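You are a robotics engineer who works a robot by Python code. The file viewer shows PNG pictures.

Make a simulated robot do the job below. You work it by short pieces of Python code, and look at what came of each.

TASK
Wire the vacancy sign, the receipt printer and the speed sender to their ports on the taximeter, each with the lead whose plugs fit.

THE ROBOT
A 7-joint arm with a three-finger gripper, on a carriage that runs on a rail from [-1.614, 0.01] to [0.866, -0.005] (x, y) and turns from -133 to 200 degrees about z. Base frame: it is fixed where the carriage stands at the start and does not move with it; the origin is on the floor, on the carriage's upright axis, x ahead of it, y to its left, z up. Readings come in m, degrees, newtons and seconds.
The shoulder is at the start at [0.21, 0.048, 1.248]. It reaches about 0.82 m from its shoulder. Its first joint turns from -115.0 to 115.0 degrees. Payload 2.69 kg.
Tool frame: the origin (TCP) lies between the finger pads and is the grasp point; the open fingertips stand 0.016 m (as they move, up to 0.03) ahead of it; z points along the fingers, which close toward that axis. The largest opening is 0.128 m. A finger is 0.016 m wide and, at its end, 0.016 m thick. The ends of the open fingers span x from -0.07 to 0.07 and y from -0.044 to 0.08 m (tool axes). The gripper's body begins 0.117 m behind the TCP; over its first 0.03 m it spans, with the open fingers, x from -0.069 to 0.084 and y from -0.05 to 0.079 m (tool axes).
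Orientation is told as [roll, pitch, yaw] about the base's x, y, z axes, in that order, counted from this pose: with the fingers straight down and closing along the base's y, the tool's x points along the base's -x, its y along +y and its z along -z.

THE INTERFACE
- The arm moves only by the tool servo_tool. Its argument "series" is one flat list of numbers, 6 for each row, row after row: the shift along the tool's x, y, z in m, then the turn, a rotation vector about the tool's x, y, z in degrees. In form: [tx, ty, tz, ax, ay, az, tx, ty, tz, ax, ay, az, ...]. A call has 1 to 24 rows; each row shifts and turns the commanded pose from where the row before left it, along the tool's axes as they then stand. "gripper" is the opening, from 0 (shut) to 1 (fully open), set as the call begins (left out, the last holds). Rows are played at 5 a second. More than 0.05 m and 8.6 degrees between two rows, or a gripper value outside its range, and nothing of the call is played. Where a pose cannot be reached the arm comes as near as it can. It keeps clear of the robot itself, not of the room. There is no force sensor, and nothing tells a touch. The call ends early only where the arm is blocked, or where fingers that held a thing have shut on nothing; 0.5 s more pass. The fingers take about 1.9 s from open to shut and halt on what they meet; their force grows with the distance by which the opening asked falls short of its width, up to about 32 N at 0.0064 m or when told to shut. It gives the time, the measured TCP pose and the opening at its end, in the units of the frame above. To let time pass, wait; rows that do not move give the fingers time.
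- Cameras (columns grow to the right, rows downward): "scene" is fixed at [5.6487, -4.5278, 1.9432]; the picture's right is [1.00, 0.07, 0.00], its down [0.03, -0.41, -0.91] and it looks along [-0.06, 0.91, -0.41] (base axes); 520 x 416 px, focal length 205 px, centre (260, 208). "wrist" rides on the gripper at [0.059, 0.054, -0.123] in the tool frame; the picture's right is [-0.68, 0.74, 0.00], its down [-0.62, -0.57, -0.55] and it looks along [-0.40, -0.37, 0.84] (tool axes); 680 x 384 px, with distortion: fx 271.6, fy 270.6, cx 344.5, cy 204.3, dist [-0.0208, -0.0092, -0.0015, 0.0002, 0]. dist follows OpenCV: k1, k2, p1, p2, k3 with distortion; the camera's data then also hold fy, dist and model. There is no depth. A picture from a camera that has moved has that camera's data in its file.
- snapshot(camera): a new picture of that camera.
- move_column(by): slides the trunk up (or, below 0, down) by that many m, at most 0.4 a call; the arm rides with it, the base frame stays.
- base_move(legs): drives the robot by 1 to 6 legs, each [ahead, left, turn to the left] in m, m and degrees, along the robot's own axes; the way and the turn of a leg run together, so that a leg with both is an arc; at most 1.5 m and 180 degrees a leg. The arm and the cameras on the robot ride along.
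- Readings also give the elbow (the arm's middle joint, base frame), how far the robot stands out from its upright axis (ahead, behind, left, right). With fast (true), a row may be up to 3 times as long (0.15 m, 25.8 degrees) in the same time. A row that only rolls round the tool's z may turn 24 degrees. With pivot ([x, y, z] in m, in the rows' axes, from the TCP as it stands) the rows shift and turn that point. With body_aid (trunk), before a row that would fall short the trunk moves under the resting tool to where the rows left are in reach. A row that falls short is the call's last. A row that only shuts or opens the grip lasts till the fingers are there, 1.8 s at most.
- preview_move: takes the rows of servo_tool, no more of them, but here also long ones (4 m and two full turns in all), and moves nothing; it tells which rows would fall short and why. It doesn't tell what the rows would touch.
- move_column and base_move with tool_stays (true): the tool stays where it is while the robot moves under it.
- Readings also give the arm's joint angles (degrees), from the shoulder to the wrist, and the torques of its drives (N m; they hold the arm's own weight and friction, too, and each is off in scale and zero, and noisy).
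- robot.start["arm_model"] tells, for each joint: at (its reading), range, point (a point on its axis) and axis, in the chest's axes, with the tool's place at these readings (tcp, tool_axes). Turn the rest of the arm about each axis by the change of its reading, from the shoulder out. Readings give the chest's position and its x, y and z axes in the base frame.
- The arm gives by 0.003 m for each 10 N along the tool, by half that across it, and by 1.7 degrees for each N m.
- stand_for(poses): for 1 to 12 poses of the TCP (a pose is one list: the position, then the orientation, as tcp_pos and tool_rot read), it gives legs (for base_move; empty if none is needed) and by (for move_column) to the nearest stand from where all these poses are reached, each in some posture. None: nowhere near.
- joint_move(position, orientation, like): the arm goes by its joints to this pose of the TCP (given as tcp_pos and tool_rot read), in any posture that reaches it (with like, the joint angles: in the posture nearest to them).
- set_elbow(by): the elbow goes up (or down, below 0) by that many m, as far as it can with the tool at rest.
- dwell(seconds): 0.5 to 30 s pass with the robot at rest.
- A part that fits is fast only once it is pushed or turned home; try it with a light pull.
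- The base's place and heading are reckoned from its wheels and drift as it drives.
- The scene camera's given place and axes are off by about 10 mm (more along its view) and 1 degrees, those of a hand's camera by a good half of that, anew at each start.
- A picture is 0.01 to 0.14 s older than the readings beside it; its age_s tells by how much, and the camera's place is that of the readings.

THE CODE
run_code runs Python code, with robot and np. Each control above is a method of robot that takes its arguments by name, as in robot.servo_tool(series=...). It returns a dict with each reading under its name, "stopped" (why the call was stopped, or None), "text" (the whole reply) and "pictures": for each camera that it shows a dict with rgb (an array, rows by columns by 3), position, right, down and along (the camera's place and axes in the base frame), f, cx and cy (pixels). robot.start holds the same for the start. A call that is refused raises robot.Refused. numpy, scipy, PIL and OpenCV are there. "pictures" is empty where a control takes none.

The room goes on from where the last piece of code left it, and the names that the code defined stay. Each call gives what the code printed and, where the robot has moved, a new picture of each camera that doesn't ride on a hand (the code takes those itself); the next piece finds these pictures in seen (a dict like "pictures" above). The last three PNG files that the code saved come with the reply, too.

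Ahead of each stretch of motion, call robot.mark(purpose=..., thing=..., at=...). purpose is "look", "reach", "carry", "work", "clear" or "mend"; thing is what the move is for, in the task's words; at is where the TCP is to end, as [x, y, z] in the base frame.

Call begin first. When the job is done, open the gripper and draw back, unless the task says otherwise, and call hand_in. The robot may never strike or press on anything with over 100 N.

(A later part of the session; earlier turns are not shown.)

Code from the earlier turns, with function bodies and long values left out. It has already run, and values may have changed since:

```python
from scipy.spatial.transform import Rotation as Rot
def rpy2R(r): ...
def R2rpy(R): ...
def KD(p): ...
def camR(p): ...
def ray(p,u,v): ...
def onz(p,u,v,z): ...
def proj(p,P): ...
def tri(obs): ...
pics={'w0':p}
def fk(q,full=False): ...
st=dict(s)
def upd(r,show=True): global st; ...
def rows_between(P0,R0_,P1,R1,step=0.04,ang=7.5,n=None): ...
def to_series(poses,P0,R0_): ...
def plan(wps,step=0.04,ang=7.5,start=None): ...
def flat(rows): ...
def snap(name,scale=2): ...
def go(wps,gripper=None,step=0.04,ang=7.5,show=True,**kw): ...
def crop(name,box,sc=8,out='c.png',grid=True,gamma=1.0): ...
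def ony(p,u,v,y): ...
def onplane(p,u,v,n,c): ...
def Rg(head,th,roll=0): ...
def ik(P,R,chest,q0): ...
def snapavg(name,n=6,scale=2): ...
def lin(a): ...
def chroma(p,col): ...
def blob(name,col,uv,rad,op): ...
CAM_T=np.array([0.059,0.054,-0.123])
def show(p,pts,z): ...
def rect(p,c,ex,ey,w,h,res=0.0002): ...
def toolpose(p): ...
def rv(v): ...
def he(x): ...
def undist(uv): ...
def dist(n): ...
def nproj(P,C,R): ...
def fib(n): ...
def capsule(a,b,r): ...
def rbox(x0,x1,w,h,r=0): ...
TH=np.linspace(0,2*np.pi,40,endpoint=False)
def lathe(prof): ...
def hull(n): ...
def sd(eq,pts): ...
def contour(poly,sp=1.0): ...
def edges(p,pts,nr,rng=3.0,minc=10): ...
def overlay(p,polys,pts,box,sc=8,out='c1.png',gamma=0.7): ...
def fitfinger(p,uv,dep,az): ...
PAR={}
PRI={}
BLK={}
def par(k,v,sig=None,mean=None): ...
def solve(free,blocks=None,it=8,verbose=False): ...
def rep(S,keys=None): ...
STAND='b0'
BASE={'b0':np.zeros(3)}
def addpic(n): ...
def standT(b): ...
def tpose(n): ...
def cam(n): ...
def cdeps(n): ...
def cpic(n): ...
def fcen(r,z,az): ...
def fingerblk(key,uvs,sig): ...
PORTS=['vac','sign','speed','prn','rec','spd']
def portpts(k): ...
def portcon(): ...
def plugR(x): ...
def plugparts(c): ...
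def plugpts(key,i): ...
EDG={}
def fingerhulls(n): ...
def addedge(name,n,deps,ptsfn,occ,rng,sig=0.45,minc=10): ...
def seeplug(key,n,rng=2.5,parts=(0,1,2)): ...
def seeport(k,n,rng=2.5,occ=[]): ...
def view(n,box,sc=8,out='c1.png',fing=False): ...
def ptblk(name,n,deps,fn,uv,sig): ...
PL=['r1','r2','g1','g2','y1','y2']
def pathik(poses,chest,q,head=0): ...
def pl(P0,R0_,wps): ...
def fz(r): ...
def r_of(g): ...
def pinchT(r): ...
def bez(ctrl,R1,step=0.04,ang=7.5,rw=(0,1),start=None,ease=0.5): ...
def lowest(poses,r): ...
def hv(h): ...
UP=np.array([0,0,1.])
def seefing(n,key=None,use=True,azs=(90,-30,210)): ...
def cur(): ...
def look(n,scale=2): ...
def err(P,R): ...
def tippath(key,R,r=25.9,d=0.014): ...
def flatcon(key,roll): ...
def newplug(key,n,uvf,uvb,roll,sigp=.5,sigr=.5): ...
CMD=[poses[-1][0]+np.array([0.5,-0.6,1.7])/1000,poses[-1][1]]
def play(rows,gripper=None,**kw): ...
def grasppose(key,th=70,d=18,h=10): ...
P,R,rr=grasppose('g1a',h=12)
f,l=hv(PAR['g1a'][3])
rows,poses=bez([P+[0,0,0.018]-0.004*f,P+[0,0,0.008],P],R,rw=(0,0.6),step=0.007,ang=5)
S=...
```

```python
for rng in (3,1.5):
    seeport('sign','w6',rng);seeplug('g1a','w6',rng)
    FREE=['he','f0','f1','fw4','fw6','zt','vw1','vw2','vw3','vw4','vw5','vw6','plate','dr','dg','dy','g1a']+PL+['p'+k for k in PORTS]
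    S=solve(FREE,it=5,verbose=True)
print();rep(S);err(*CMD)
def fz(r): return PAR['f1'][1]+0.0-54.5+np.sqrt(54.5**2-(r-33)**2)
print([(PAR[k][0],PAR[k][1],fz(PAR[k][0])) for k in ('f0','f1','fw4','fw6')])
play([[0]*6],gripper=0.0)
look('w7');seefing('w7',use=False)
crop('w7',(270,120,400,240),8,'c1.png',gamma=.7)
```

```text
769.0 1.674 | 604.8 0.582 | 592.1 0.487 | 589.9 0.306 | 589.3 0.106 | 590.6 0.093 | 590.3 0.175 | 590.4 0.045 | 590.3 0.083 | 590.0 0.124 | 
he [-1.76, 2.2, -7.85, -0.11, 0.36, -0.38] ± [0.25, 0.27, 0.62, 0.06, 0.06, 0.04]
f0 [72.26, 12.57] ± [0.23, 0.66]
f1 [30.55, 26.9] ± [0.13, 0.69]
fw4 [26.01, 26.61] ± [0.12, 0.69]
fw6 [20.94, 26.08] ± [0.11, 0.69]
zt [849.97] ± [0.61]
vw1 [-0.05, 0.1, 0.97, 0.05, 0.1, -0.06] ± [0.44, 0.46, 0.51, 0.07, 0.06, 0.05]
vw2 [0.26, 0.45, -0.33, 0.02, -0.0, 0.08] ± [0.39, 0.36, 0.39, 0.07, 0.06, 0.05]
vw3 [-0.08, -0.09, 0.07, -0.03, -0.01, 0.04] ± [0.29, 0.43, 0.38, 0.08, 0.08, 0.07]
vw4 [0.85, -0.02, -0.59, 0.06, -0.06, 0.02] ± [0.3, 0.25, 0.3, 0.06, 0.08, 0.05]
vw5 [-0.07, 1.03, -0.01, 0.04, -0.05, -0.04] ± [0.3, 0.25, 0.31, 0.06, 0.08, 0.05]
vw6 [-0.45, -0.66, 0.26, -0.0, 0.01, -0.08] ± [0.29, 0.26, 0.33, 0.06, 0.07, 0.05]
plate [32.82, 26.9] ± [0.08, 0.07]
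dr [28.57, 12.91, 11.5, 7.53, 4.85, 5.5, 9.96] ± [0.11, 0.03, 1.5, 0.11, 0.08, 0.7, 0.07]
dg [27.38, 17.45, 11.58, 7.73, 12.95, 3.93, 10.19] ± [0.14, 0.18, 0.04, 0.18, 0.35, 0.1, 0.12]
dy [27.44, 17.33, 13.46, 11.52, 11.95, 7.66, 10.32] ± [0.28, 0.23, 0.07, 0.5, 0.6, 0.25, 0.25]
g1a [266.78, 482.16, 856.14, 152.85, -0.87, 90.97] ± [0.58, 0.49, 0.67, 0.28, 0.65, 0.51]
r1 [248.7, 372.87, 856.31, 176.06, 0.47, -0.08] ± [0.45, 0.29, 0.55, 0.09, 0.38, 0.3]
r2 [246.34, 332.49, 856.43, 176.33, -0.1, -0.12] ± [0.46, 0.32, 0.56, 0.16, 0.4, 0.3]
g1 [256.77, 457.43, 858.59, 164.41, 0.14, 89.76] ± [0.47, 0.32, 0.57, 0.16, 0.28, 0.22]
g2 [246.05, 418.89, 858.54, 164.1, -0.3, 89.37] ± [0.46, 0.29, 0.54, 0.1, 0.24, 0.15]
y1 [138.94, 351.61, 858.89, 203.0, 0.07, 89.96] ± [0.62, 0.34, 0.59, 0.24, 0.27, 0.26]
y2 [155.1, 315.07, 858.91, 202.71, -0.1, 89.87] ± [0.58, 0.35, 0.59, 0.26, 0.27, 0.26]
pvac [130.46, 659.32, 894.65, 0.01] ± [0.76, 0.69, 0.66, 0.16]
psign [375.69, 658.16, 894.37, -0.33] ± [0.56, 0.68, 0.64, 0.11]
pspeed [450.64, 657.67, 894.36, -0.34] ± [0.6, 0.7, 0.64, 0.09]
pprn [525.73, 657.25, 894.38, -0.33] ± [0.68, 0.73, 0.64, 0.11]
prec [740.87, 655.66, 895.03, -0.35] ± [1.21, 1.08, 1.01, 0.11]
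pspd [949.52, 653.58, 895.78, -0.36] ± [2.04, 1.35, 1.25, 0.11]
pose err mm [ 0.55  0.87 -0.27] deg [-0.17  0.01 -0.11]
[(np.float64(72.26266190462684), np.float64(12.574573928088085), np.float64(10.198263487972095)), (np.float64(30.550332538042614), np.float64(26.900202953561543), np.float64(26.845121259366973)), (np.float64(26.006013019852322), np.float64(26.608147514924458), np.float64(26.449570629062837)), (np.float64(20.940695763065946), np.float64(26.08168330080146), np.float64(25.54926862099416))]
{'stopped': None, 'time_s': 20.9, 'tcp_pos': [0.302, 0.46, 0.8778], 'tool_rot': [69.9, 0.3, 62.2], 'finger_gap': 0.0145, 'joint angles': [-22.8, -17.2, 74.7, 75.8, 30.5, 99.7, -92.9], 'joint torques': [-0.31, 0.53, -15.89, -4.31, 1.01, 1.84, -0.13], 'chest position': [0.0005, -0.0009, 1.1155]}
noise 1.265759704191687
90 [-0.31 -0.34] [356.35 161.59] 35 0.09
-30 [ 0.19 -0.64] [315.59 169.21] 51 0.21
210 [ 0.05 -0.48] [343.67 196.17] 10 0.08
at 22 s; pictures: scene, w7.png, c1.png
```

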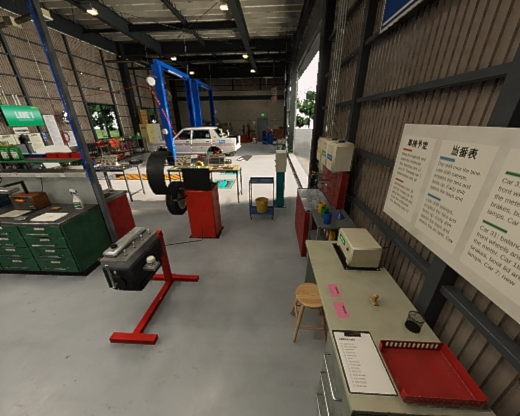

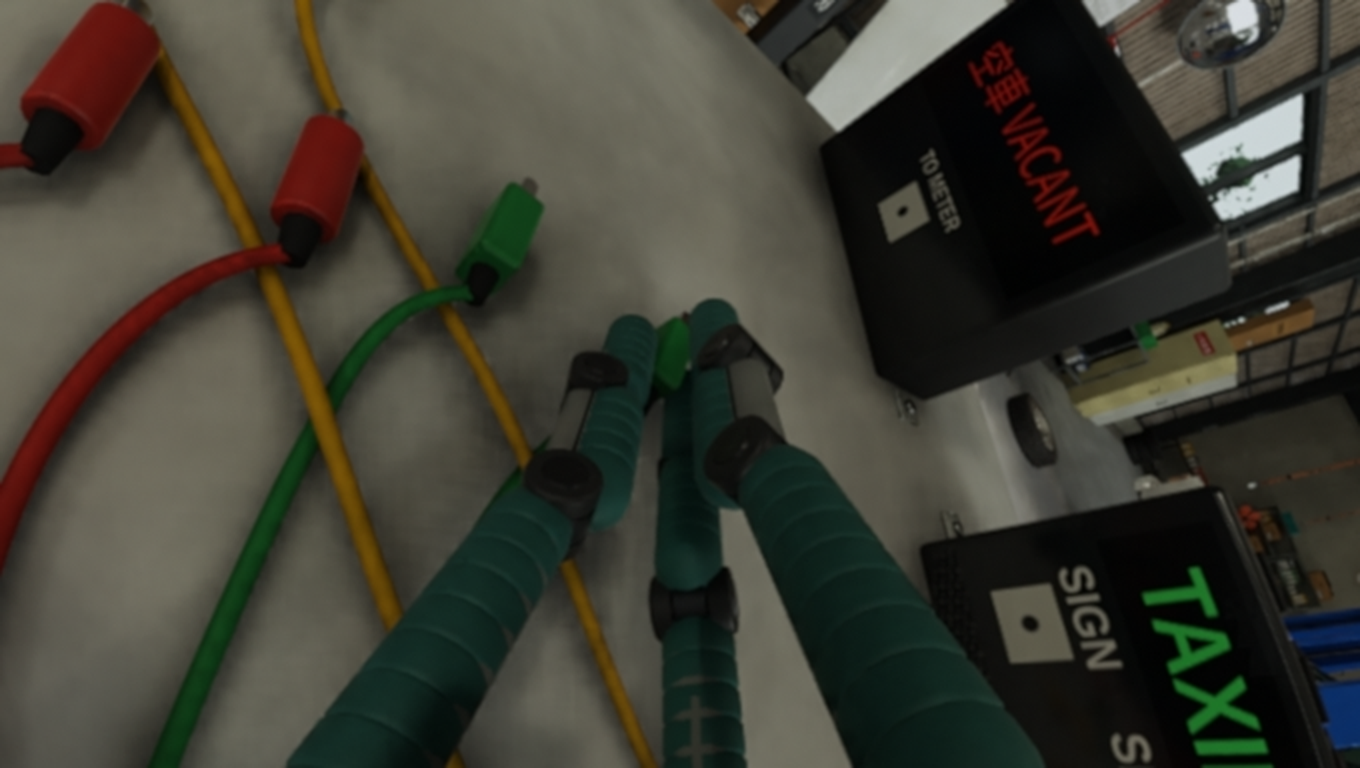

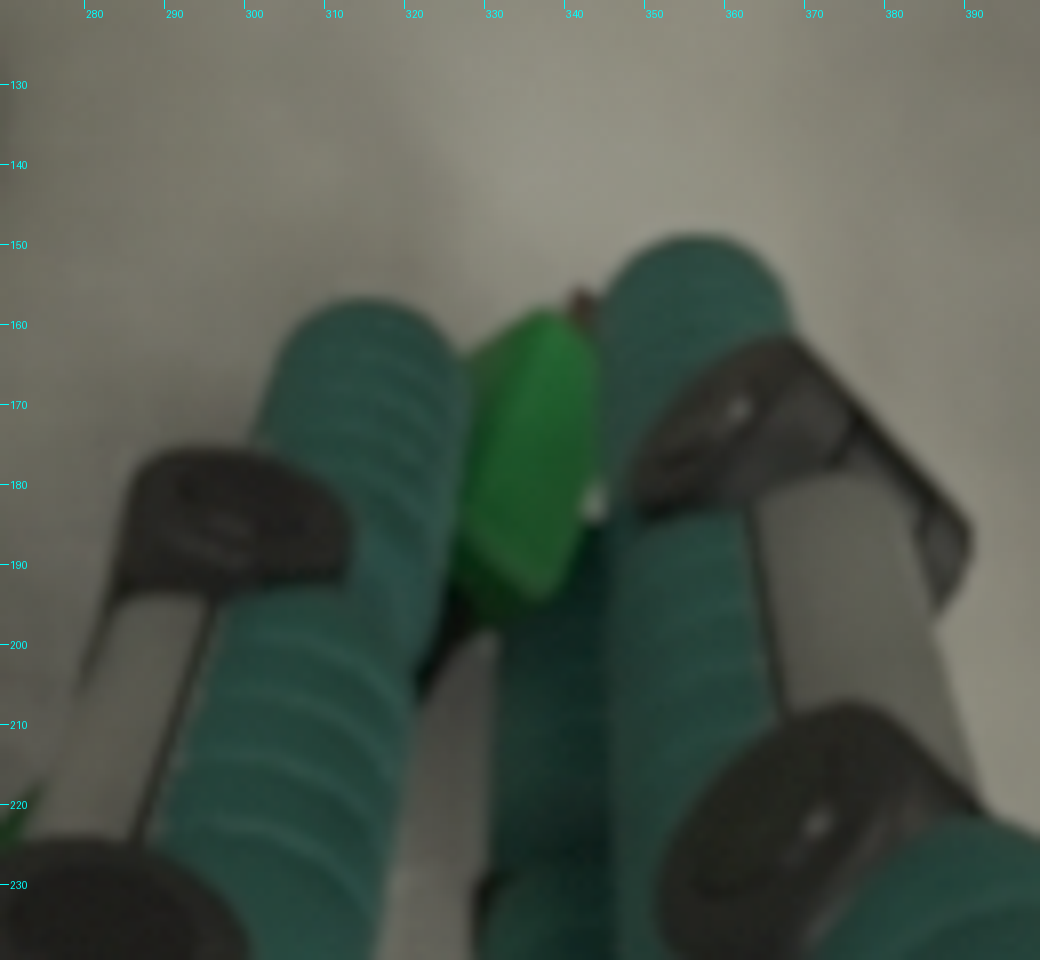

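```python
for k in [k for k in BLK if k.startswith('g1a|w6')]: del BLK[k]
def solve(free,blocks=None,it=8,verbose=False):
    free=list(free);idx={};n=0
    for k in free: idx[k]=slice(n,n+len(PAR[k]));n+=len(PAR[k])
    bl=[(nm,b) for nm,b in BLK.items() if (blocks is None or nm in blocks) and any(k in idx for k in b[0])]
    for _ in range(it):
        H=np.eye(n)*1e-6;g=np.zeros(n);cost=0
        for k in free:
            if k in PRI:
                m,sg=PRI[k];H[idx[k],idx[k]]+=np.diag(1/sg**2);g[idx[k]]+=(PAR[k]-m)/sg**2
        for nm,(deps,fn) in bl:
            r=fn()
            if len(r)==0: continue
            J=np.zeros((len(r),n))
            for k in set(deps):
                if k in idx:
                    for j in range(len(PAR[k])):
                        PAR[k][j]+=0.02;J[:,idx[k].start+j]=(fn()-r)/0.02;PAR[k][j]-=0.02
            w=1/(1+(r/1.5)**2) if '|' in nm else np.ones(len(r));H+=J.T@(J*w[:,None]);g+=J.T@(w*r);cost+=np.sum(np.log1p((r/1.5)**2))
        d=-np.linalg.solve(H,g)
        for k in free: PAR[k]+=d[idx[k]]
        if verbose: print(round(cost,1),np.abs(d).max().round(3),end=' | ')
        if np.abs(d).max()<0.02: break
    C=np.sqrt(np.diag(np.linalg.inv(H)));return {k:C[idx[k]] for k in free}
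for rng in (3,1.5):
    for k in ('r1','r2','g2'): seeplug(k,'w7',rng)
    for k in ('vac','sign'): seeport(k,'w7',rng)
    S=solve(['vw7'])
fingerblk('fw7',pics['w7']['fuv'],{90:.2,-30:.3,210:1.})
FREE+=['vw7','fw7'];S=solve(FREE);rep(S,['he','f0','f1','fw4','fw6','fw7','zt','g1a','dg','vw7']);err(*CMD)
print((tpose('w7')[0]-tpose('w6')[0])*1000)
FZ=np.polyfit([PAR[k][0] for k in ('f1','fw4','fw6','fw7')],[PAR[k][1] for k in ('f1','fw4','fw6','fw7')],2)
def fz(r): return np.polyval(FZ,r) if r<33 else np.polyval(FZ,33)
# in-hand pose: key[0] is the colour
HG={}
def handpose(key):
    RG,o=HG[key];x=PAR[key];return o+RG@x[:3]/1000,RG@plugR(x)
def handpts(key,i):
    o,R=handpose(key);return plugparts(key[0])[i]@R.T/1000+o
def seehand(key,n,rng=2,parts=(0,1),occ=[]):
    t,Rc=he(PAR['he']);H=[hull(nproj(handpts(key,i),t,Rc)) for i in range(3)];fh=fingerhulls(n)
    for i in parts:
        pts,nr=contour(H[i][0],0.7);ok=np.ones(len(pts),bool)
        for (_,q),mg in [(h,1.5) for h in fh[:2]+fh[3:5]]+[(H[j],1.0) for j in range(3) if j!=i]+occ: ok&=sd(q,pts)>mg
        e=edges(pics[n],pts[ok],nr[ok],rng,6);nm=f'{key}|{n}|{i}'
        EDG[nm]=(n,lambda i=i:handpts(key,i)@tpose(n)[1].T+tpose(n)[0],e)
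        BLK[nm]=(['he',key,'d'+key[0]],lambda i=i,e=e:sd(hull(nproj(handpts(key,i),*he(PAR['he'])))[1],e)/0.6 if len(e) else np.zeros(0))
def inhand(key,n,th,d,roll=90,pitchsig=.5):
    P,R=tpose(n);r=pics[n]['gap']*500+8.1;o=pinchT(r);HG[key]=(Rg(0,th).T,o)
    hz=(P+R@o)[2]*1000-PAR['zt'][0];D=PAR['d'+key[0]]
    par(key,[d,0,D[1]/2-hz,0,0,roll],[2,.3,.4,.7,pitchsig,1.5]);print('prior',np.round(PAR[key],2))
    for rng in (2.5,1.5): seehand(key,n,rng);S=solve([key])
    rep(S)
inhand('gA','w7',70,18)
view('w7',(300,140,380,220),12,'c1.png',True)
```

```text
he [-2.05, 1.89, -8.58, 0.0, 0.37, -0.4] ± [0.23, 0.25, 0.55, 0.05, 0.05, 0.04]
f0 [72.14, 11.58] ± [0.23, 0.62]
f1 [30.51, 26.11] ± [0.12, 0.65]
fw4 [25.96, 25.84] ± [0.11, 0.65]
fw6 [20.91, 25.3] ± [0.1, 0.65]
fw7 [15.1, 24.43] ± [0.12, 0.68]
zt [849.82] ± [0.53]
g1a [269.13, 480.15, 858.46, 152.11, 1.0, 90.51] ± [0.57, 0.47, 0.6, 0.34, 1.09, 0.61]
dg [27.44, 17.52, 11.58, 7.84, 13.02, 3.97, 10.16] ± [0.14, 0.17, 0.04, 0.18, 0.35, 0.09, 0.12]
vw7 [0.49, 0.03, -0.19, 0.01, -0.0, -0.1] ± [0.26, 0.24, 0.28, 0.05, 0.05, 0.04]
pose err mm [ 0.61 -0.11 -0.63] deg [-0.16 -0.   -0.11]
[ 0.36923285 -0.86095135 -0.33568082]
prior [18.    0.   -2.67  0.    0.   90.  ]
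gA [17.89, -0.1, -2.66, -0.56, 0.03, 89.72] ± [0.62, 0.23, 0.37, 0.43, 0.49, 1.33]
at 22 s; pictures: c1.png
```

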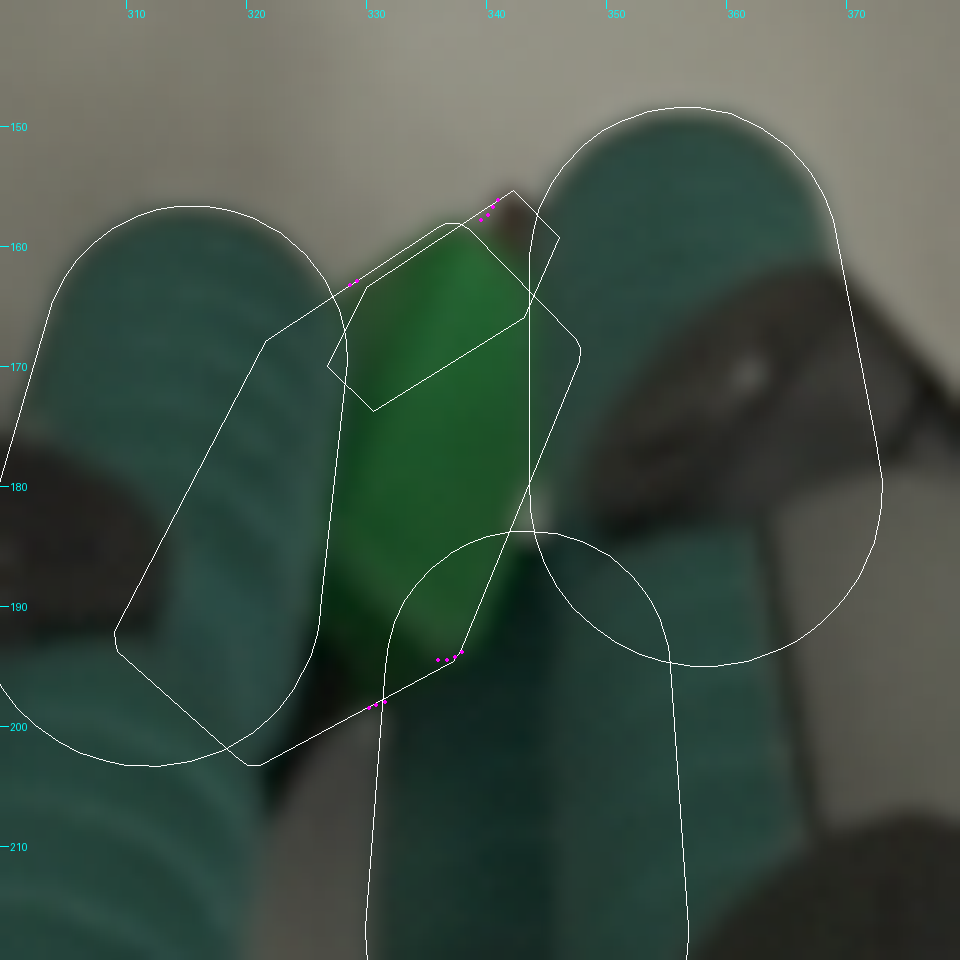

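```python
def insertpose(key,port,gap,tilt=4.0,roll=None,dx=0,dz=0):
    """TCP pose with the plug's tip end 'gap' mm before the plate; plug pitched nose-down by tilt"""
    x=PAR['p'+port];o,Rh=handpose(key);tl=PAR['d'+key[0]][3]
    if roll is None: roll=0 if key[0]=='r' else 180
    Rp=plugR([0,0,0,90+x[3],tilt,roll]);f,l=hv(90+x[3])
    tip=(x[:3]-gap*f-dx*l+dz*UP)/1000;R=Rp@Rh.T
    return tip-Rp[:,0]*tl/1000-R@o,R
P,R=insertpose('gA','rec',20);print(P,np.round(R,2),P+R@CAM_T,P+R@[-0.05,0,-0.117],P+R@[0,0,-0.28])
def gp(k): a,b,_=grasppose(k);return a,b
T=[('rec',insertpose('gA','rec',0)),('g2',gp('g2')),('prn',insertpose('gA','prn',0)),('y1',gp('y1')),('spd',insertpose('gA','spd',0)),('y2',gp('y2')),('speed',insertpose('gA','speed',0))]
for bx,cz in ((0.35,1.115),(0.45,1.115),(0.55,1.115)):
    print(bx,cz);q=np.array(st['joint angles']);P0,Ra=cur();P0=P0+[0,0,.05]
    for b in np.linspace(0,bx,8): q=pathik([(P0,Ra)],np.array([b,0,cz]),q)[0][0]
    for k,(P,R) in T:
        o=pathik(pl(P0,Ra,[(P,R)]),np.array([bx,0,cz]),q);q=o[-1][0];P0,Ra=np.array(P),R
        print('  ',k,np.round(q),'err',round(max(a[1] for a in o),1),'elbow',np.round(o[-1][2][3],2),'j5',np.round(o[-1][2][4],2),'wrist',np.round(o[-1][2][5],2))
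```

```text
[0.75979432 0.5905358  0.89795897] [[ 0.01  0.94 -0.34]
 [ 0.06  0.34  0.94]
 [ 1.   -0.03 -0.05]] [0.85243866 0.49665529 0.96221996] [0.7990129  0.47758629 0.85444677] [0.85427547 0.32740288 0.91326848]
0.35 1.115
   rec [-33.  -6.  83.  76.  79.  96.  -7.] err 0.0 elbow [0.76 0.27 1.12] j5 [0.81 0.31 1.06] wrist [0.85 0.35 0.91]
   g2 [ -35.  -56.   65.  130.   85.   89. -131.] err 0.0 elbow [0.54 0.36 1.21] j5 [0.54 0.38 1.12] wrist [0.54 0.34 0.97]
   prn [-42. -24.  77. 117.  95. 119. -48.] err 0.0 elbow [0.65 0.37 1.15] j5 [0.65 0.38 1.07] wrist [0.64 0.35 0.91]
   y1 [-43. -63.  69.  95.  53.  86. -99.] err 0.0 elbow [0.44 0.38 1.19] j5 [0.43 0.43 1.12] wrist [0.42 0.47 0.97]
   spd [-29.   0. 102.  16.  72.  79.  41.] err 49.4 elbow [0.79 0.21 1.02] j5 [0.86 0.25 1.02] wrist [0.98 0.32 0.94]
   y2 [  20. -125.  105.    2.   32.  112.  -55.] err 35.8 elbow [0.49 0.21 1.01] j5 [0.47 0.28 1.02] wrist [0.43 0.43 0.97]
   speed [  38. -124.   89.   58.  133.   66.   -1.] err 0.0 elbow [0.55 0.19 1.09] j5 [0.56 0.26 1.04] wrist [0.56 0.35 0.91]
0.45 1.115
   rec [-36. -14.  77. 100.  88. 103. -28.] err 0.0 elbow [0.82 0.31 1.14] j5 [0.85 0.34 1.07] wrist [0.85 0.35 0.91]
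   g2 [ -49.  -61.   65.  134.   99.   98. -136.] err 0.0 elbow [0.52 0.38 1.2 ] j5 [0.52 0.39 1.12] wrist [0.54 0.34 0.97]
   prn [-53. -29.  78. 126.  98. 138. -62.] err 0.0 elbow [0.65 0.41 1.14] j5 [0.65 0.41 1.06] wrist [0.64 0.35 0.91]
   y1 [-56. -62.  69.  94.  65.  82. -95.] err 0.0 elbow [0.46 0.38 1.18] j5 [0.44 0.43 1.12] wrist [0.42 0.47 0.97]
   spd [-32.   0. 105.  16.  67.  91.  34.] err 5.5 elbow [0.87 0.23 1.01] j5 [0.94 0.27 1.  ] wrist [1.06 0.34 0.92]
   y2 [   5. -122.  105.    2.   43.   95.  -44.] err 0.0 elbow [0.54 0.22 1.01] j5 [0.5  0.3  1.02] wrist [0.43 0.43 0.97]
   speed [  34. -134.   88.   59.  150.   64.   -9.] err 0.0 elbow [0.59 0.2  1.09] j5 [0.58 0.26 1.05] wrist [0.56 0.35 0.91]
0.55 1.115
   rec [-40. -23.  76. 115.  94. 116. -46.] err 0.0 elbow [0.86 0.36 1.15] j5 [0.87 0.38 1.07] wrist [0.85 0.35 0.91]
   g2 [ -61.  -65.   65.  130.  115.   99. -129.] err 0.0 elbow [0.52 0.36 1.21] j5 [0.51 0.37 1.12] wrist [0.54 0.34 0.97]
   prn [-63. -39.  79. 128. 109. 150. -65.] err 0.0 elbow [0.62 0.42 1.14] j5 [0.62 0.42 1.05] wrist [0.64 0.35 0.91]
   y1 [-68. -60.  72.  84.  73.  78. -87.] err 0.0 elbow [0.49 0.37 1.17] j5 [0.46 0.42 1.12] wrist [0.42 0.47 0.97]
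   spd [-31.  -9.  83.  73.  79.  95.  -4.] err 0.0 elbow [0.97 0.27 1.11] j5 [1.02 0.31 1.06] wrist [1.06 0.35 0.91]
   y2 [-60. -71.  70.  92.  79.  77. -92.] err 0.0 elbow [0.5  0.35 1.18] j5 [0.47 0.39 1.12] wrist [0.43 0.43 0.97]
   speed [-71. -45.  78. 126. 129. 145. -54.] err 0.0 elbow [0.53 0.41 1.14] j5 [0.53 0.41 1.06] wrist [0.56 0.35 0.91]
at 22 s; pictures: none, as the robot has not moved
```

```python
def cmd():
    Rb,tb=standT(STAND);return Rb@CMD[0]+tb,Rb@CMD[1]
def lowest(poses,r=15):
    pts=np.array([fcen(r,fz(r),a) for a in (90,-30,210)]);body=np.array([[.05*np.cos(t),.05*np.sin(t),z] for t in TH for z in (-.117,-.2)])
    return [(int(1000*((P+pts@R.T)[:,2].min()-.858)),int(1000*((P+body@R.T)[:,2].min()-.85))) for P,R in poses]
P,R=insertpose('gA','rec',80,tilt=14,dx=-375,dz=12)
P0=cmd()[0]
rows,poses=bez([P0+[0,0.008,0.04],P+[-0.03,-0.015,0.005],P],R,rw=(0.1,1),start=cmd(),ang=8.4)
print(P,len(rows),lowest(poses));print(robot.preview_move(series=flat(rows[:24]))['text'])
```

```text
[0.38454838 0.53331988 0.91790751] 19 [(7, 24), (11, 28), (16, 31), (20, 31), (24, 31), (28, 31), (32, 31), (35, 31), (38, 30), (40, 31), (41, 31), (42, 32), (43, 33), (43, 35), (43, 37), (43, 39), (43, 41), (42, 42), (42, 44)]
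every row is in reach
at 24 s; pictures: scene
```

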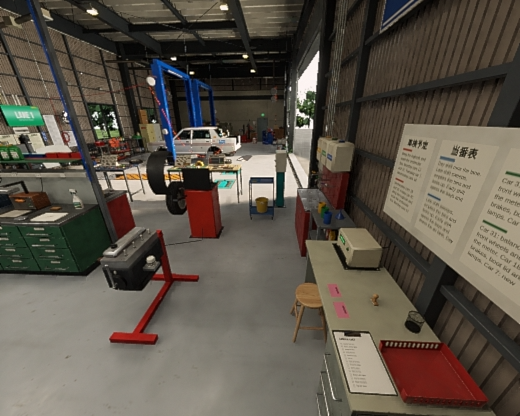

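```python
robot.mark(purpose='carry',thing='green lead, first plug, to the receipt printer',at=[float(a) for a in insertpose('gA','rec',0)[0]])
r=play(rows)
look('w8');pics['w8']['fk']='fw7';err(*cmd());print(st['stands out'])
```

```text
{'stopped': None, 'time_s': 28.6, 'tcp_pos': [0.3851, 0.5334, 0.9169], 'tool_rot': [-20.9, 76.7, -91.1], 'finger_gap': 0.0145, 'joint angles': [-32.1, -1.9, 65.7, 105.7, 75.0, 90.3, -13.3], 'joint torques': [-1.02, 0.3, -14.21, -3.66, 0.32, 1.86, -0.24], 'chest position': [0.0005, -0.0009, 1.1155]}
noise 3.371465950203126
pose err mm [ 0.79 -0.47 -0.89] deg [ 0.07 -0.03  0.19]
[1.077, 1.825, 0.568, 0.219]
at 30 s; pictures: scene, w8.png
```

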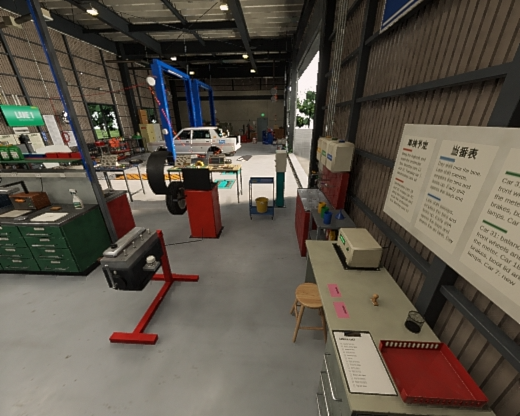

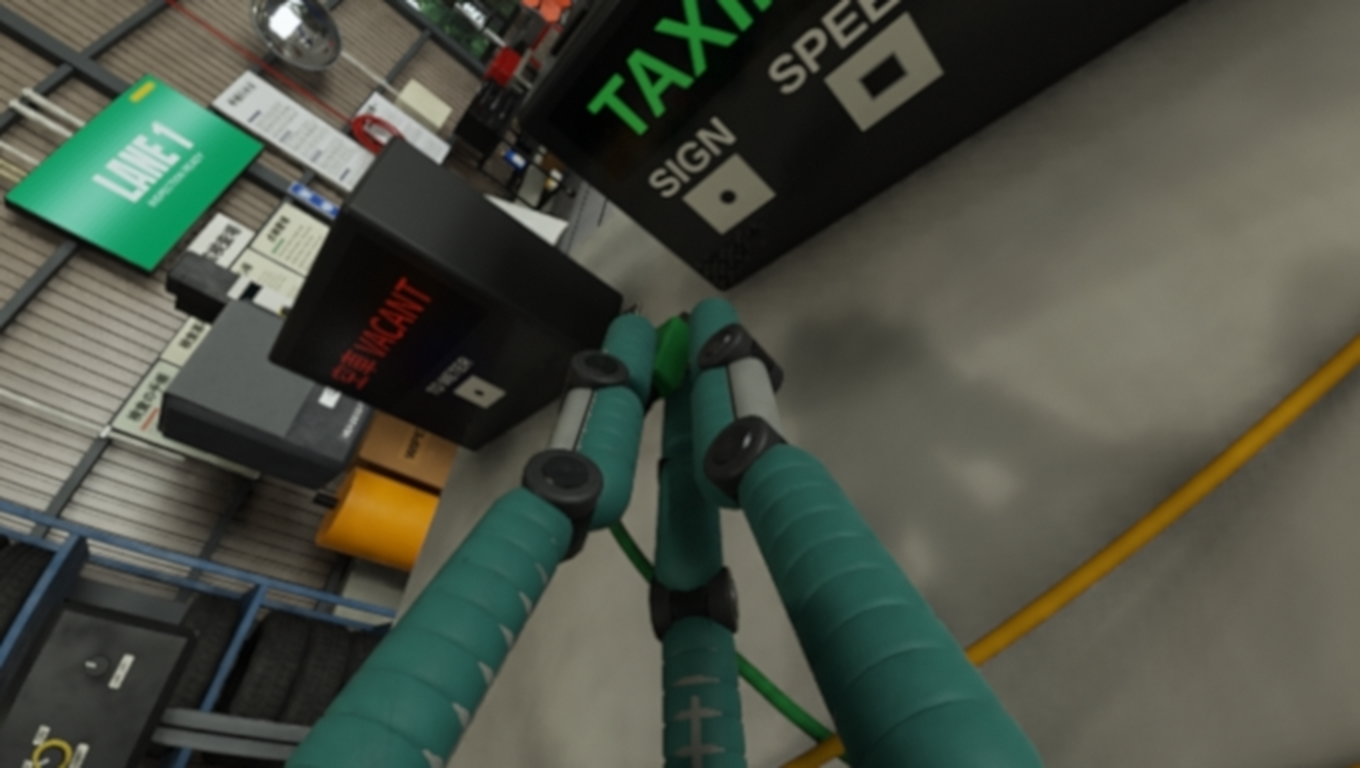

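```python
def cmdprior(n,sig=0.6):
    p=pics[n];a=(CMD[0]-p['P'])*1000;b=np.degrees(Rot.from_matrix(CMD[1]@p['R'].T).as_rotvec())
    w_=.36/(.36+sig**2);PRI['v'+n]=(np.r_[a*w_,b*0.25],np.r_[[.6*np.sqrt(1-w_)]*3,[.09]*3]);PAR['v'+n]=PRI['v'+n][0].copy()
cmdprior('w8')
for rng in (3,1.5):
    for k in ('vac','sign','speed'): seeport(k,'w8',rng)
    S=solve(FREE+['vw8'])
FREE+=['vw8'];rep(S,['he','f0','fw7','zt','vw8','plate']+['p'+k for k in PORTS]);err(*cmd())
print({k:round(float(np.std(b[1]())),2) for k,b in BLK.items() if k[0] in 'pF'})
seehand('gA','w8',1.5)
view('w8',(330,0,480,125),8,'c1.png');view('w8',(300,140,380,220),12,'c2.png',True)
```

```text
he [-1.87, 2.12, -8.49, -0.07, 0.36, -0.42] ± [0.21, 0.2, 0.41, 0.04, 0.04, 0.04]
f0 [72.23, 11.72] ± [0.19, 0.29]
fw7 [15.12, 24.58] ± [0.12, 0.38]
zt [849.82] ± [0.51]
vw8 [0.1, -0.07, 0.62, -0.03, -0.11, 0.11] ± [0.28, 0.3, 0.29, 0.08, 0.05, 0.06]
plate [32.74, 26.85] ± [0.06, 0.05]
pvac [130.29, 659.11, 894.84, -0.07] ± [0.56, 0.54, 0.45, 0.09]
psign [375.64, 658.14, 894.56, -0.21] ± [0.36, 0.5, 0.42, 0.1]
pspeed [450.95, 657.84, 894.5, -0.2] ± [0.37, 0.52, 0.43, 0.08]
pprn [526.04, 657.57, 894.49, -0.2] ± [0.43, 0.56, 0.43, 0.1]
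prec [741.3, 655.84, 895.47, -0.22] ± [0.91, 0.91, 0.85, 0.1]
pspd [950.42, 654.04, 896.11, -0.23] ± [1.62, 1.14, 1.07, 0.1]
pose err mm [ 0.9  -0.54 -0.27] deg [ 0.04 -0.14  0.29]
{'Ff0': 1.3, 'Ff1': 0.68, 'portcon': 0.61, 'pvac|w1': 0.38, 'psign|w1': 0.28, 'pspeed|w1': 0.53, 'pprn|w1': 0.29, 'prec|w1': 0.45, 'pspd|w1': 0.36, 'pvac|w2': 0.28, 'psign|w2': 0.25, 'pspeed|w2': 0.35, 'pprn|w2': 0.36, 'prec|w2': 0.36, 'pspd|w2': 0.48, 'Ffw4': 0.52, 'pvac|w4': 0.27, 'pvac|w5': 0.29, 'Ffw6': 0.7, 'pvac|w6': 0.19, 'psign|w6': 0.21, 'pvac|w7': 0.18, 'psign|w7': 0.2, 'Ffw7': 0.53, 'pvac|w8': 0.19, 'psign|w8': 0.19, 'pspeed|w8': 0.15}
at 30 s; pictures: c1.png, c2.png
```

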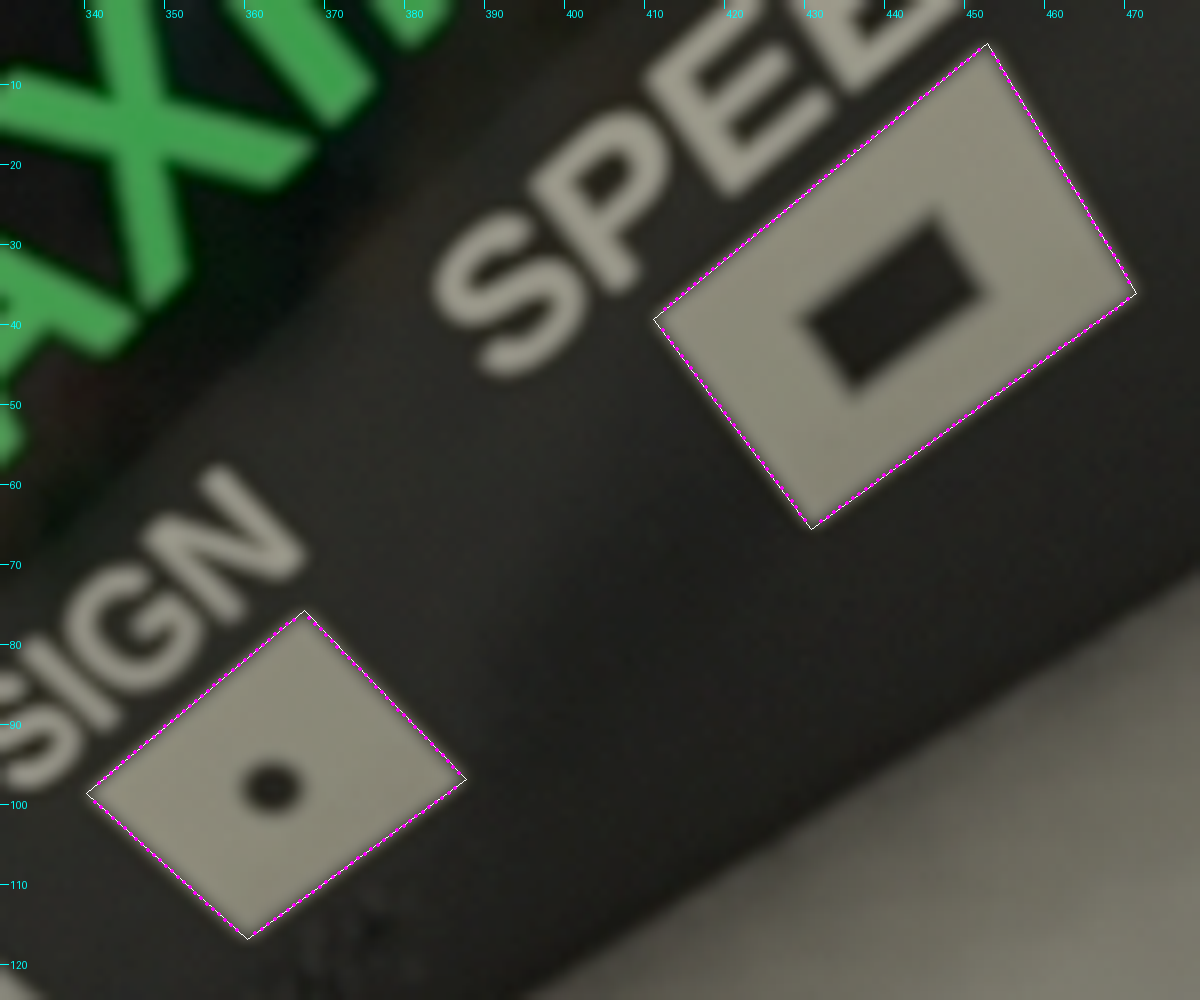

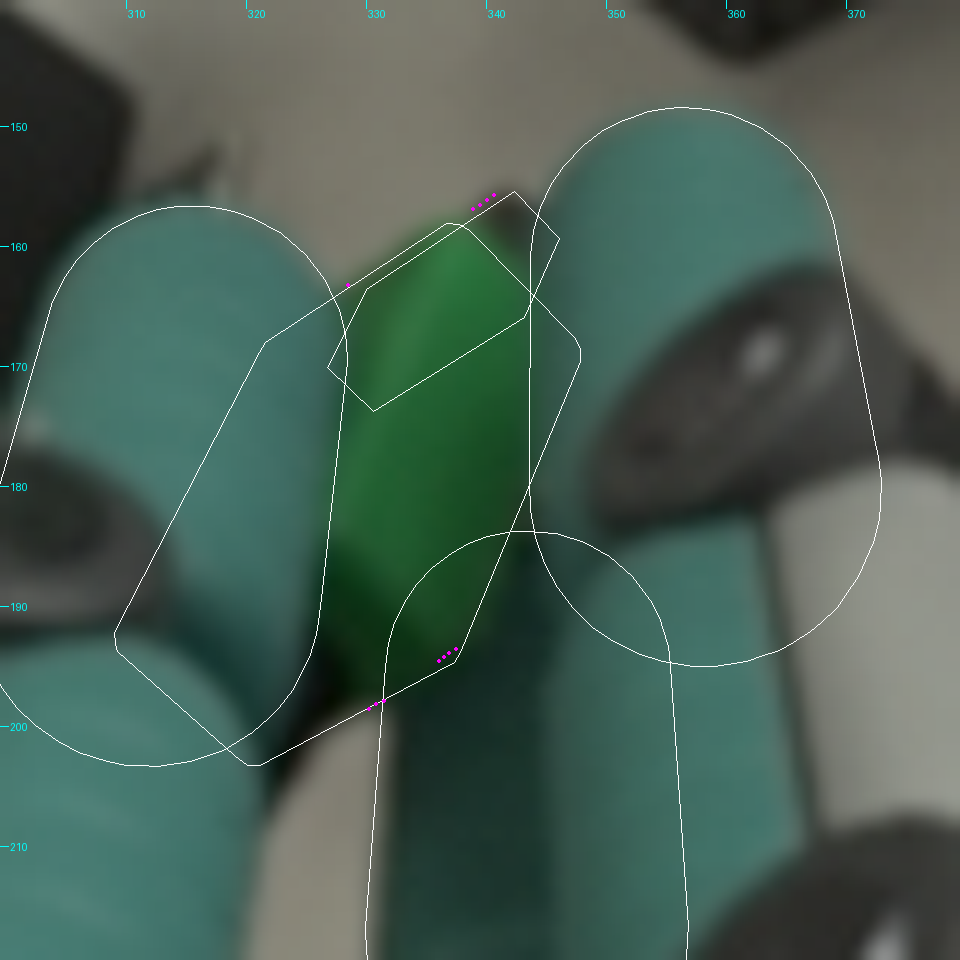

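```python
def drive(d,name):
    global STAND
    b0=np.array(st['chest position']);upd(robot.base_move(legs=[[d,0,0]]));b1=np.array(st['chest position']);print(st['robot x, y, heading'],st['chest axes'])
    CMD[0]=CMD[0]+(b1-b0);Rb,tb=standT(STAND);BASE[name]=np.r_[b1[:2],0]
    par(name,np.r_[(Rb@BASE[name]+tb-BASE[name])*1000,PAR[STAND][3]],[6,3,.2,.15]);STAND=name
drive(0.35,'b1')
look('w9');pics['w9']['fk']='fw7';err(*cmd())
```

```text
{'stopped': None, 'time_s': 34.2, 'tcp_pos': [0.7303, 0.5319, 0.9176], 'tool_rot': [-20.6, 76.9, -90.7], 'finger_gap': 0.0145, 'joint angles': [-32.1, -1.9, 65.8, 105.7, 75.0, 90.3, -13.4], 'joint torques': [-0.23, 0.05, -14.39, -4.17, 0.33, 1.86, -0.11], 'chest position': [0.3464, -0.0022, 1.1169]}
[0.3414, 0.0014, 0.1] [[1.0, 0.0016, -0.0002], [-0.0016, 1.0, -0.0004], [0.0002, 0.0004, 1.0]]
noise 3.208587346674141
pose err mm [-0.26 -0.27 -1.54] deg [ 0.19 -0.14  0.29]
at 35 s; pictures: scene, w9.png
```

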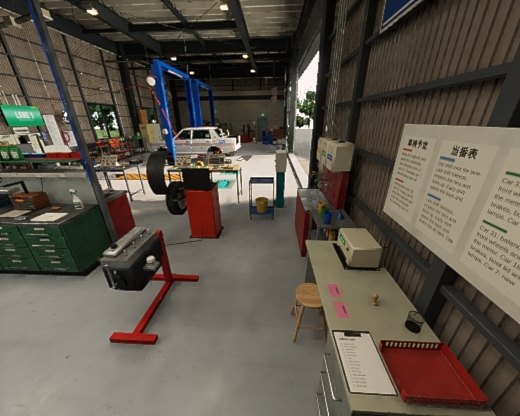

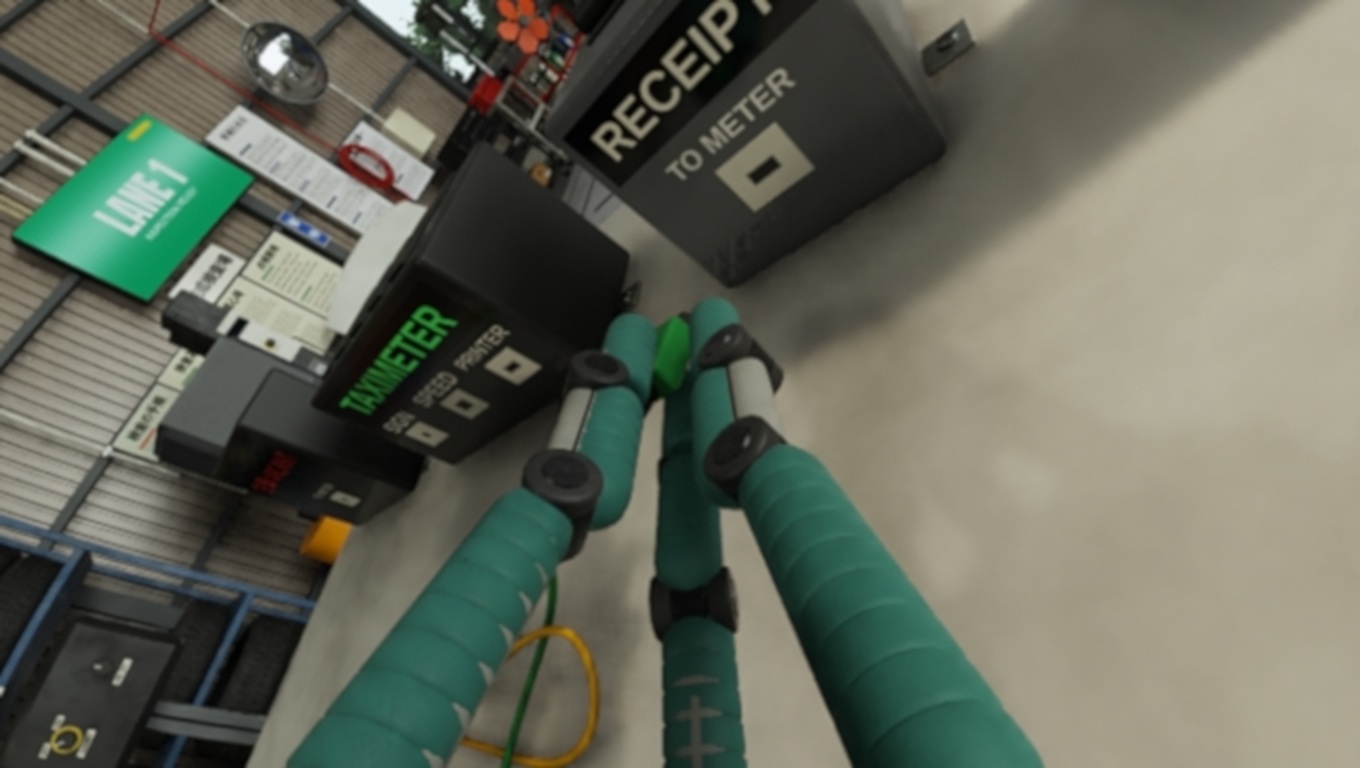

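```python
def reg(n,ports,free,rngs=(4,2,1.5),plugs=()):
    for rng in rngs:
        for k in ports: seeport(k,n,rng)
        for k in plugs: seeplug(k,n,rng)
        S=solve(free)
    return S
ptblk('tmp','w9',['prec'],lambda:PAR['prec'][:3]/1000,(382,85),1);ptblk('tmp2','w9',['pprn'],lambda:PAR['pprn'][:3]/1000,(256.5,183),1)
solve(['b1']);del BLK['tmp'],BLK['tmp2']
FREE+=['b1','vw9'];S=reg('w9',['rec','prn','speed'],FREE,(3,1.5))
rep(S,['he','b1','vw9','zt','plate']+['p'+k for k in PORTS])
def setcmd(P,R):
    Rb,tb=standT(STAND);CMD[0]=Rb.T@(P-tb);CMD[1]=Rb.T@R
a,b=cur();setcmd(a-np.array([.9,-.54,-.27])/1000*0.6,rv([0,.07,-.2])@b)
P,R=insertpose('gA','rec',16,tilt=5)
rows,poses=bez([P-[0,0.03,0],P],R,rw=(0,.9),start=cmd(),step=0.018,ang=4)
print(len(rows),lowest(poses));print(robot.preview_move(series=flat(rows))['text'])
view('w9',(340,45,420,120),10,'c1.png')
```

```text
he [-1.92, 2.03, -8.58, -0.07, 0.37, -0.42] ± [0.21, 0.19, 0.4, 0.04, 0.04, 0.04]
b1 [1.68, -0.15, -0.01, 0.03] ± [1.41, 0.88, 0.19, 0.1]
vw9 [0.02, -0.01, -0.09, 0.01, -0.11, 0.02] ± [0.6, 0.59, 0.38, 0.09, 0.06, 0.09]
zt [849.75] ± [0.51]
plate [32.76, 26.86] ± [0.06, 0.05]
pvac [130.27, 659.15, 894.82, -0.08] ± [0.55, 0.53, 0.43, 0.09]
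psign [375.68, 658.12, 894.54, -0.22] ± [0.35, 0.49, 0.39, 0.1]
pspeed [451.02, 657.81, 894.48, -0.21] ± [0.37, 0.51, 0.4, 0.07]
pprn [526.04, 657.49, 894.47, -0.19] ± [0.42, 0.54, 0.4, 0.1]
prec [741.88, 656.35, 894.74, -0.24] ± [0.69, 0.68, 0.48, 0.1]
pspd [950.93, 654.28, 895.63, -0.24] ± [1.52, 1.07, 0.96, 0.1]
6 [(38, 37), (33, 28), (29, 19), (26, 12), (26, 7), (25, 6)]
every row is in reach
at 37 s; pictures: scene, c1.png
```

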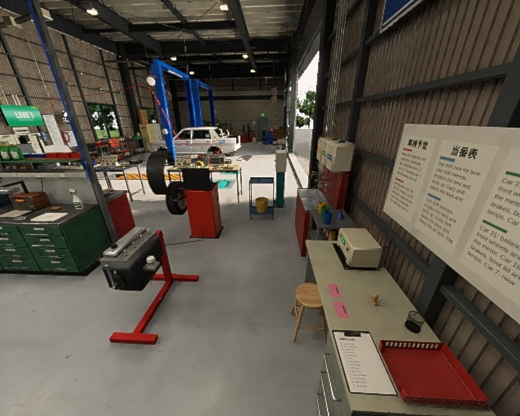

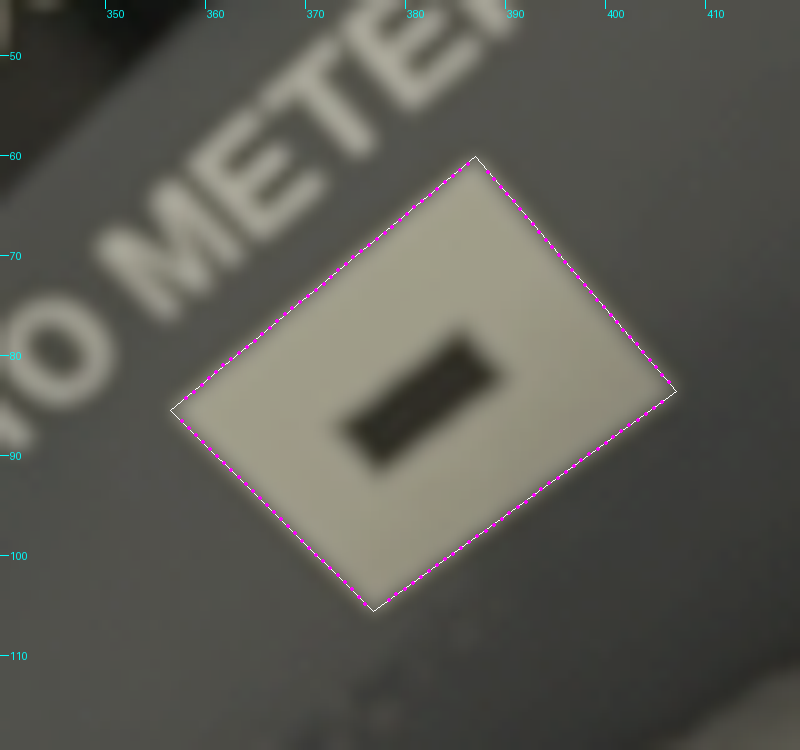

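```python
seehand('gA','w9',1.5);rep(solve(['gA']))
P,R=insertpose('gA','rec',16,tilt=4.5)
rows,poses=bez([P-[0,0.03,0],P],R,rw=(0,.9),start=cmd(),step=0.016,ang=3)
print(lowest(poses));play(rows)
look('w10');pics['w10']['fk']='fw7';cmdprior('w10');err(*cmd())
S=reg('w10',['rec','prn','speed'],['vw10'],(3,1.5));rep(S);err(*cmd())
def rel(key,port,n):
    P,R=tpose(n);o,Rh=handpose(key);x=PAR['p'+port];f,l=hv(90+x[3]);Rp=R@Rh
    tip=(P+R@o)*1000+Rp[:,0]*PAR['d'+key[0]][3]-x[:3];e=Rot.from_matrix(rv([0,0,-90-x[3]])@Rp).as_euler('ZYX',degrees=True)
    out=np.array([-tip@l,tip@f,tip[2]]);print('tip right/depth/up',np.round(out,2),'yaw,pitch,roll',np.round(e,1));return out
rel('gA','rec','w10');seehand('gA','w10',1.5)
view('w10',(300,110,400,210),10,'c1.png',True)
```

```text
gA [18.08, -0.05, -2.63, -0.06, 0.11, 88.49] ± [0.57, 0.22, 0.37, 0.32, 0.48, 1.1]
[(38, 37), (33, 27), (29, 18), (26, 11), (26, 6), (25, 5)]
{'stopped': None, 'time_s': 41.1, 'tcp_pos': [0.7587, 0.5901, 0.9026], 'tool_rot': [-18.6, 82.0, -90.0], 'finger_gap': 0.0145, 'joint angles': [-35.1, -2.1, 77.0, 84.2, 78.0, 91.7, -6.3], 'joint torques': [-3.02, -1.12, -9.78, -4.09, 0.66, 0.28, -0.11], 'chest position': [0.3452, -0.004, 1.1173]}
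noise 2.2288626862261998
pose err mm [ 0.37 -2.15  2.  ] deg [-2.84 -1.22 -0.63]
vw10 [0.63, 2.17, -0.87, 0.92, -0.03, 0.26] ± [0.13, 0.26, 0.14, 0.08, 0.03, 0.04]
pose err mm [ 1.37 -2.14  3.13] deg [-2.86 -1.66 -0.59]
tip right/depth/up [  1.99 -18.18   0.31] yaw,pitch,roll [ -0.8   7.3 178.3]
at 42 s; pictures: scene, w10.png, c1.png
```

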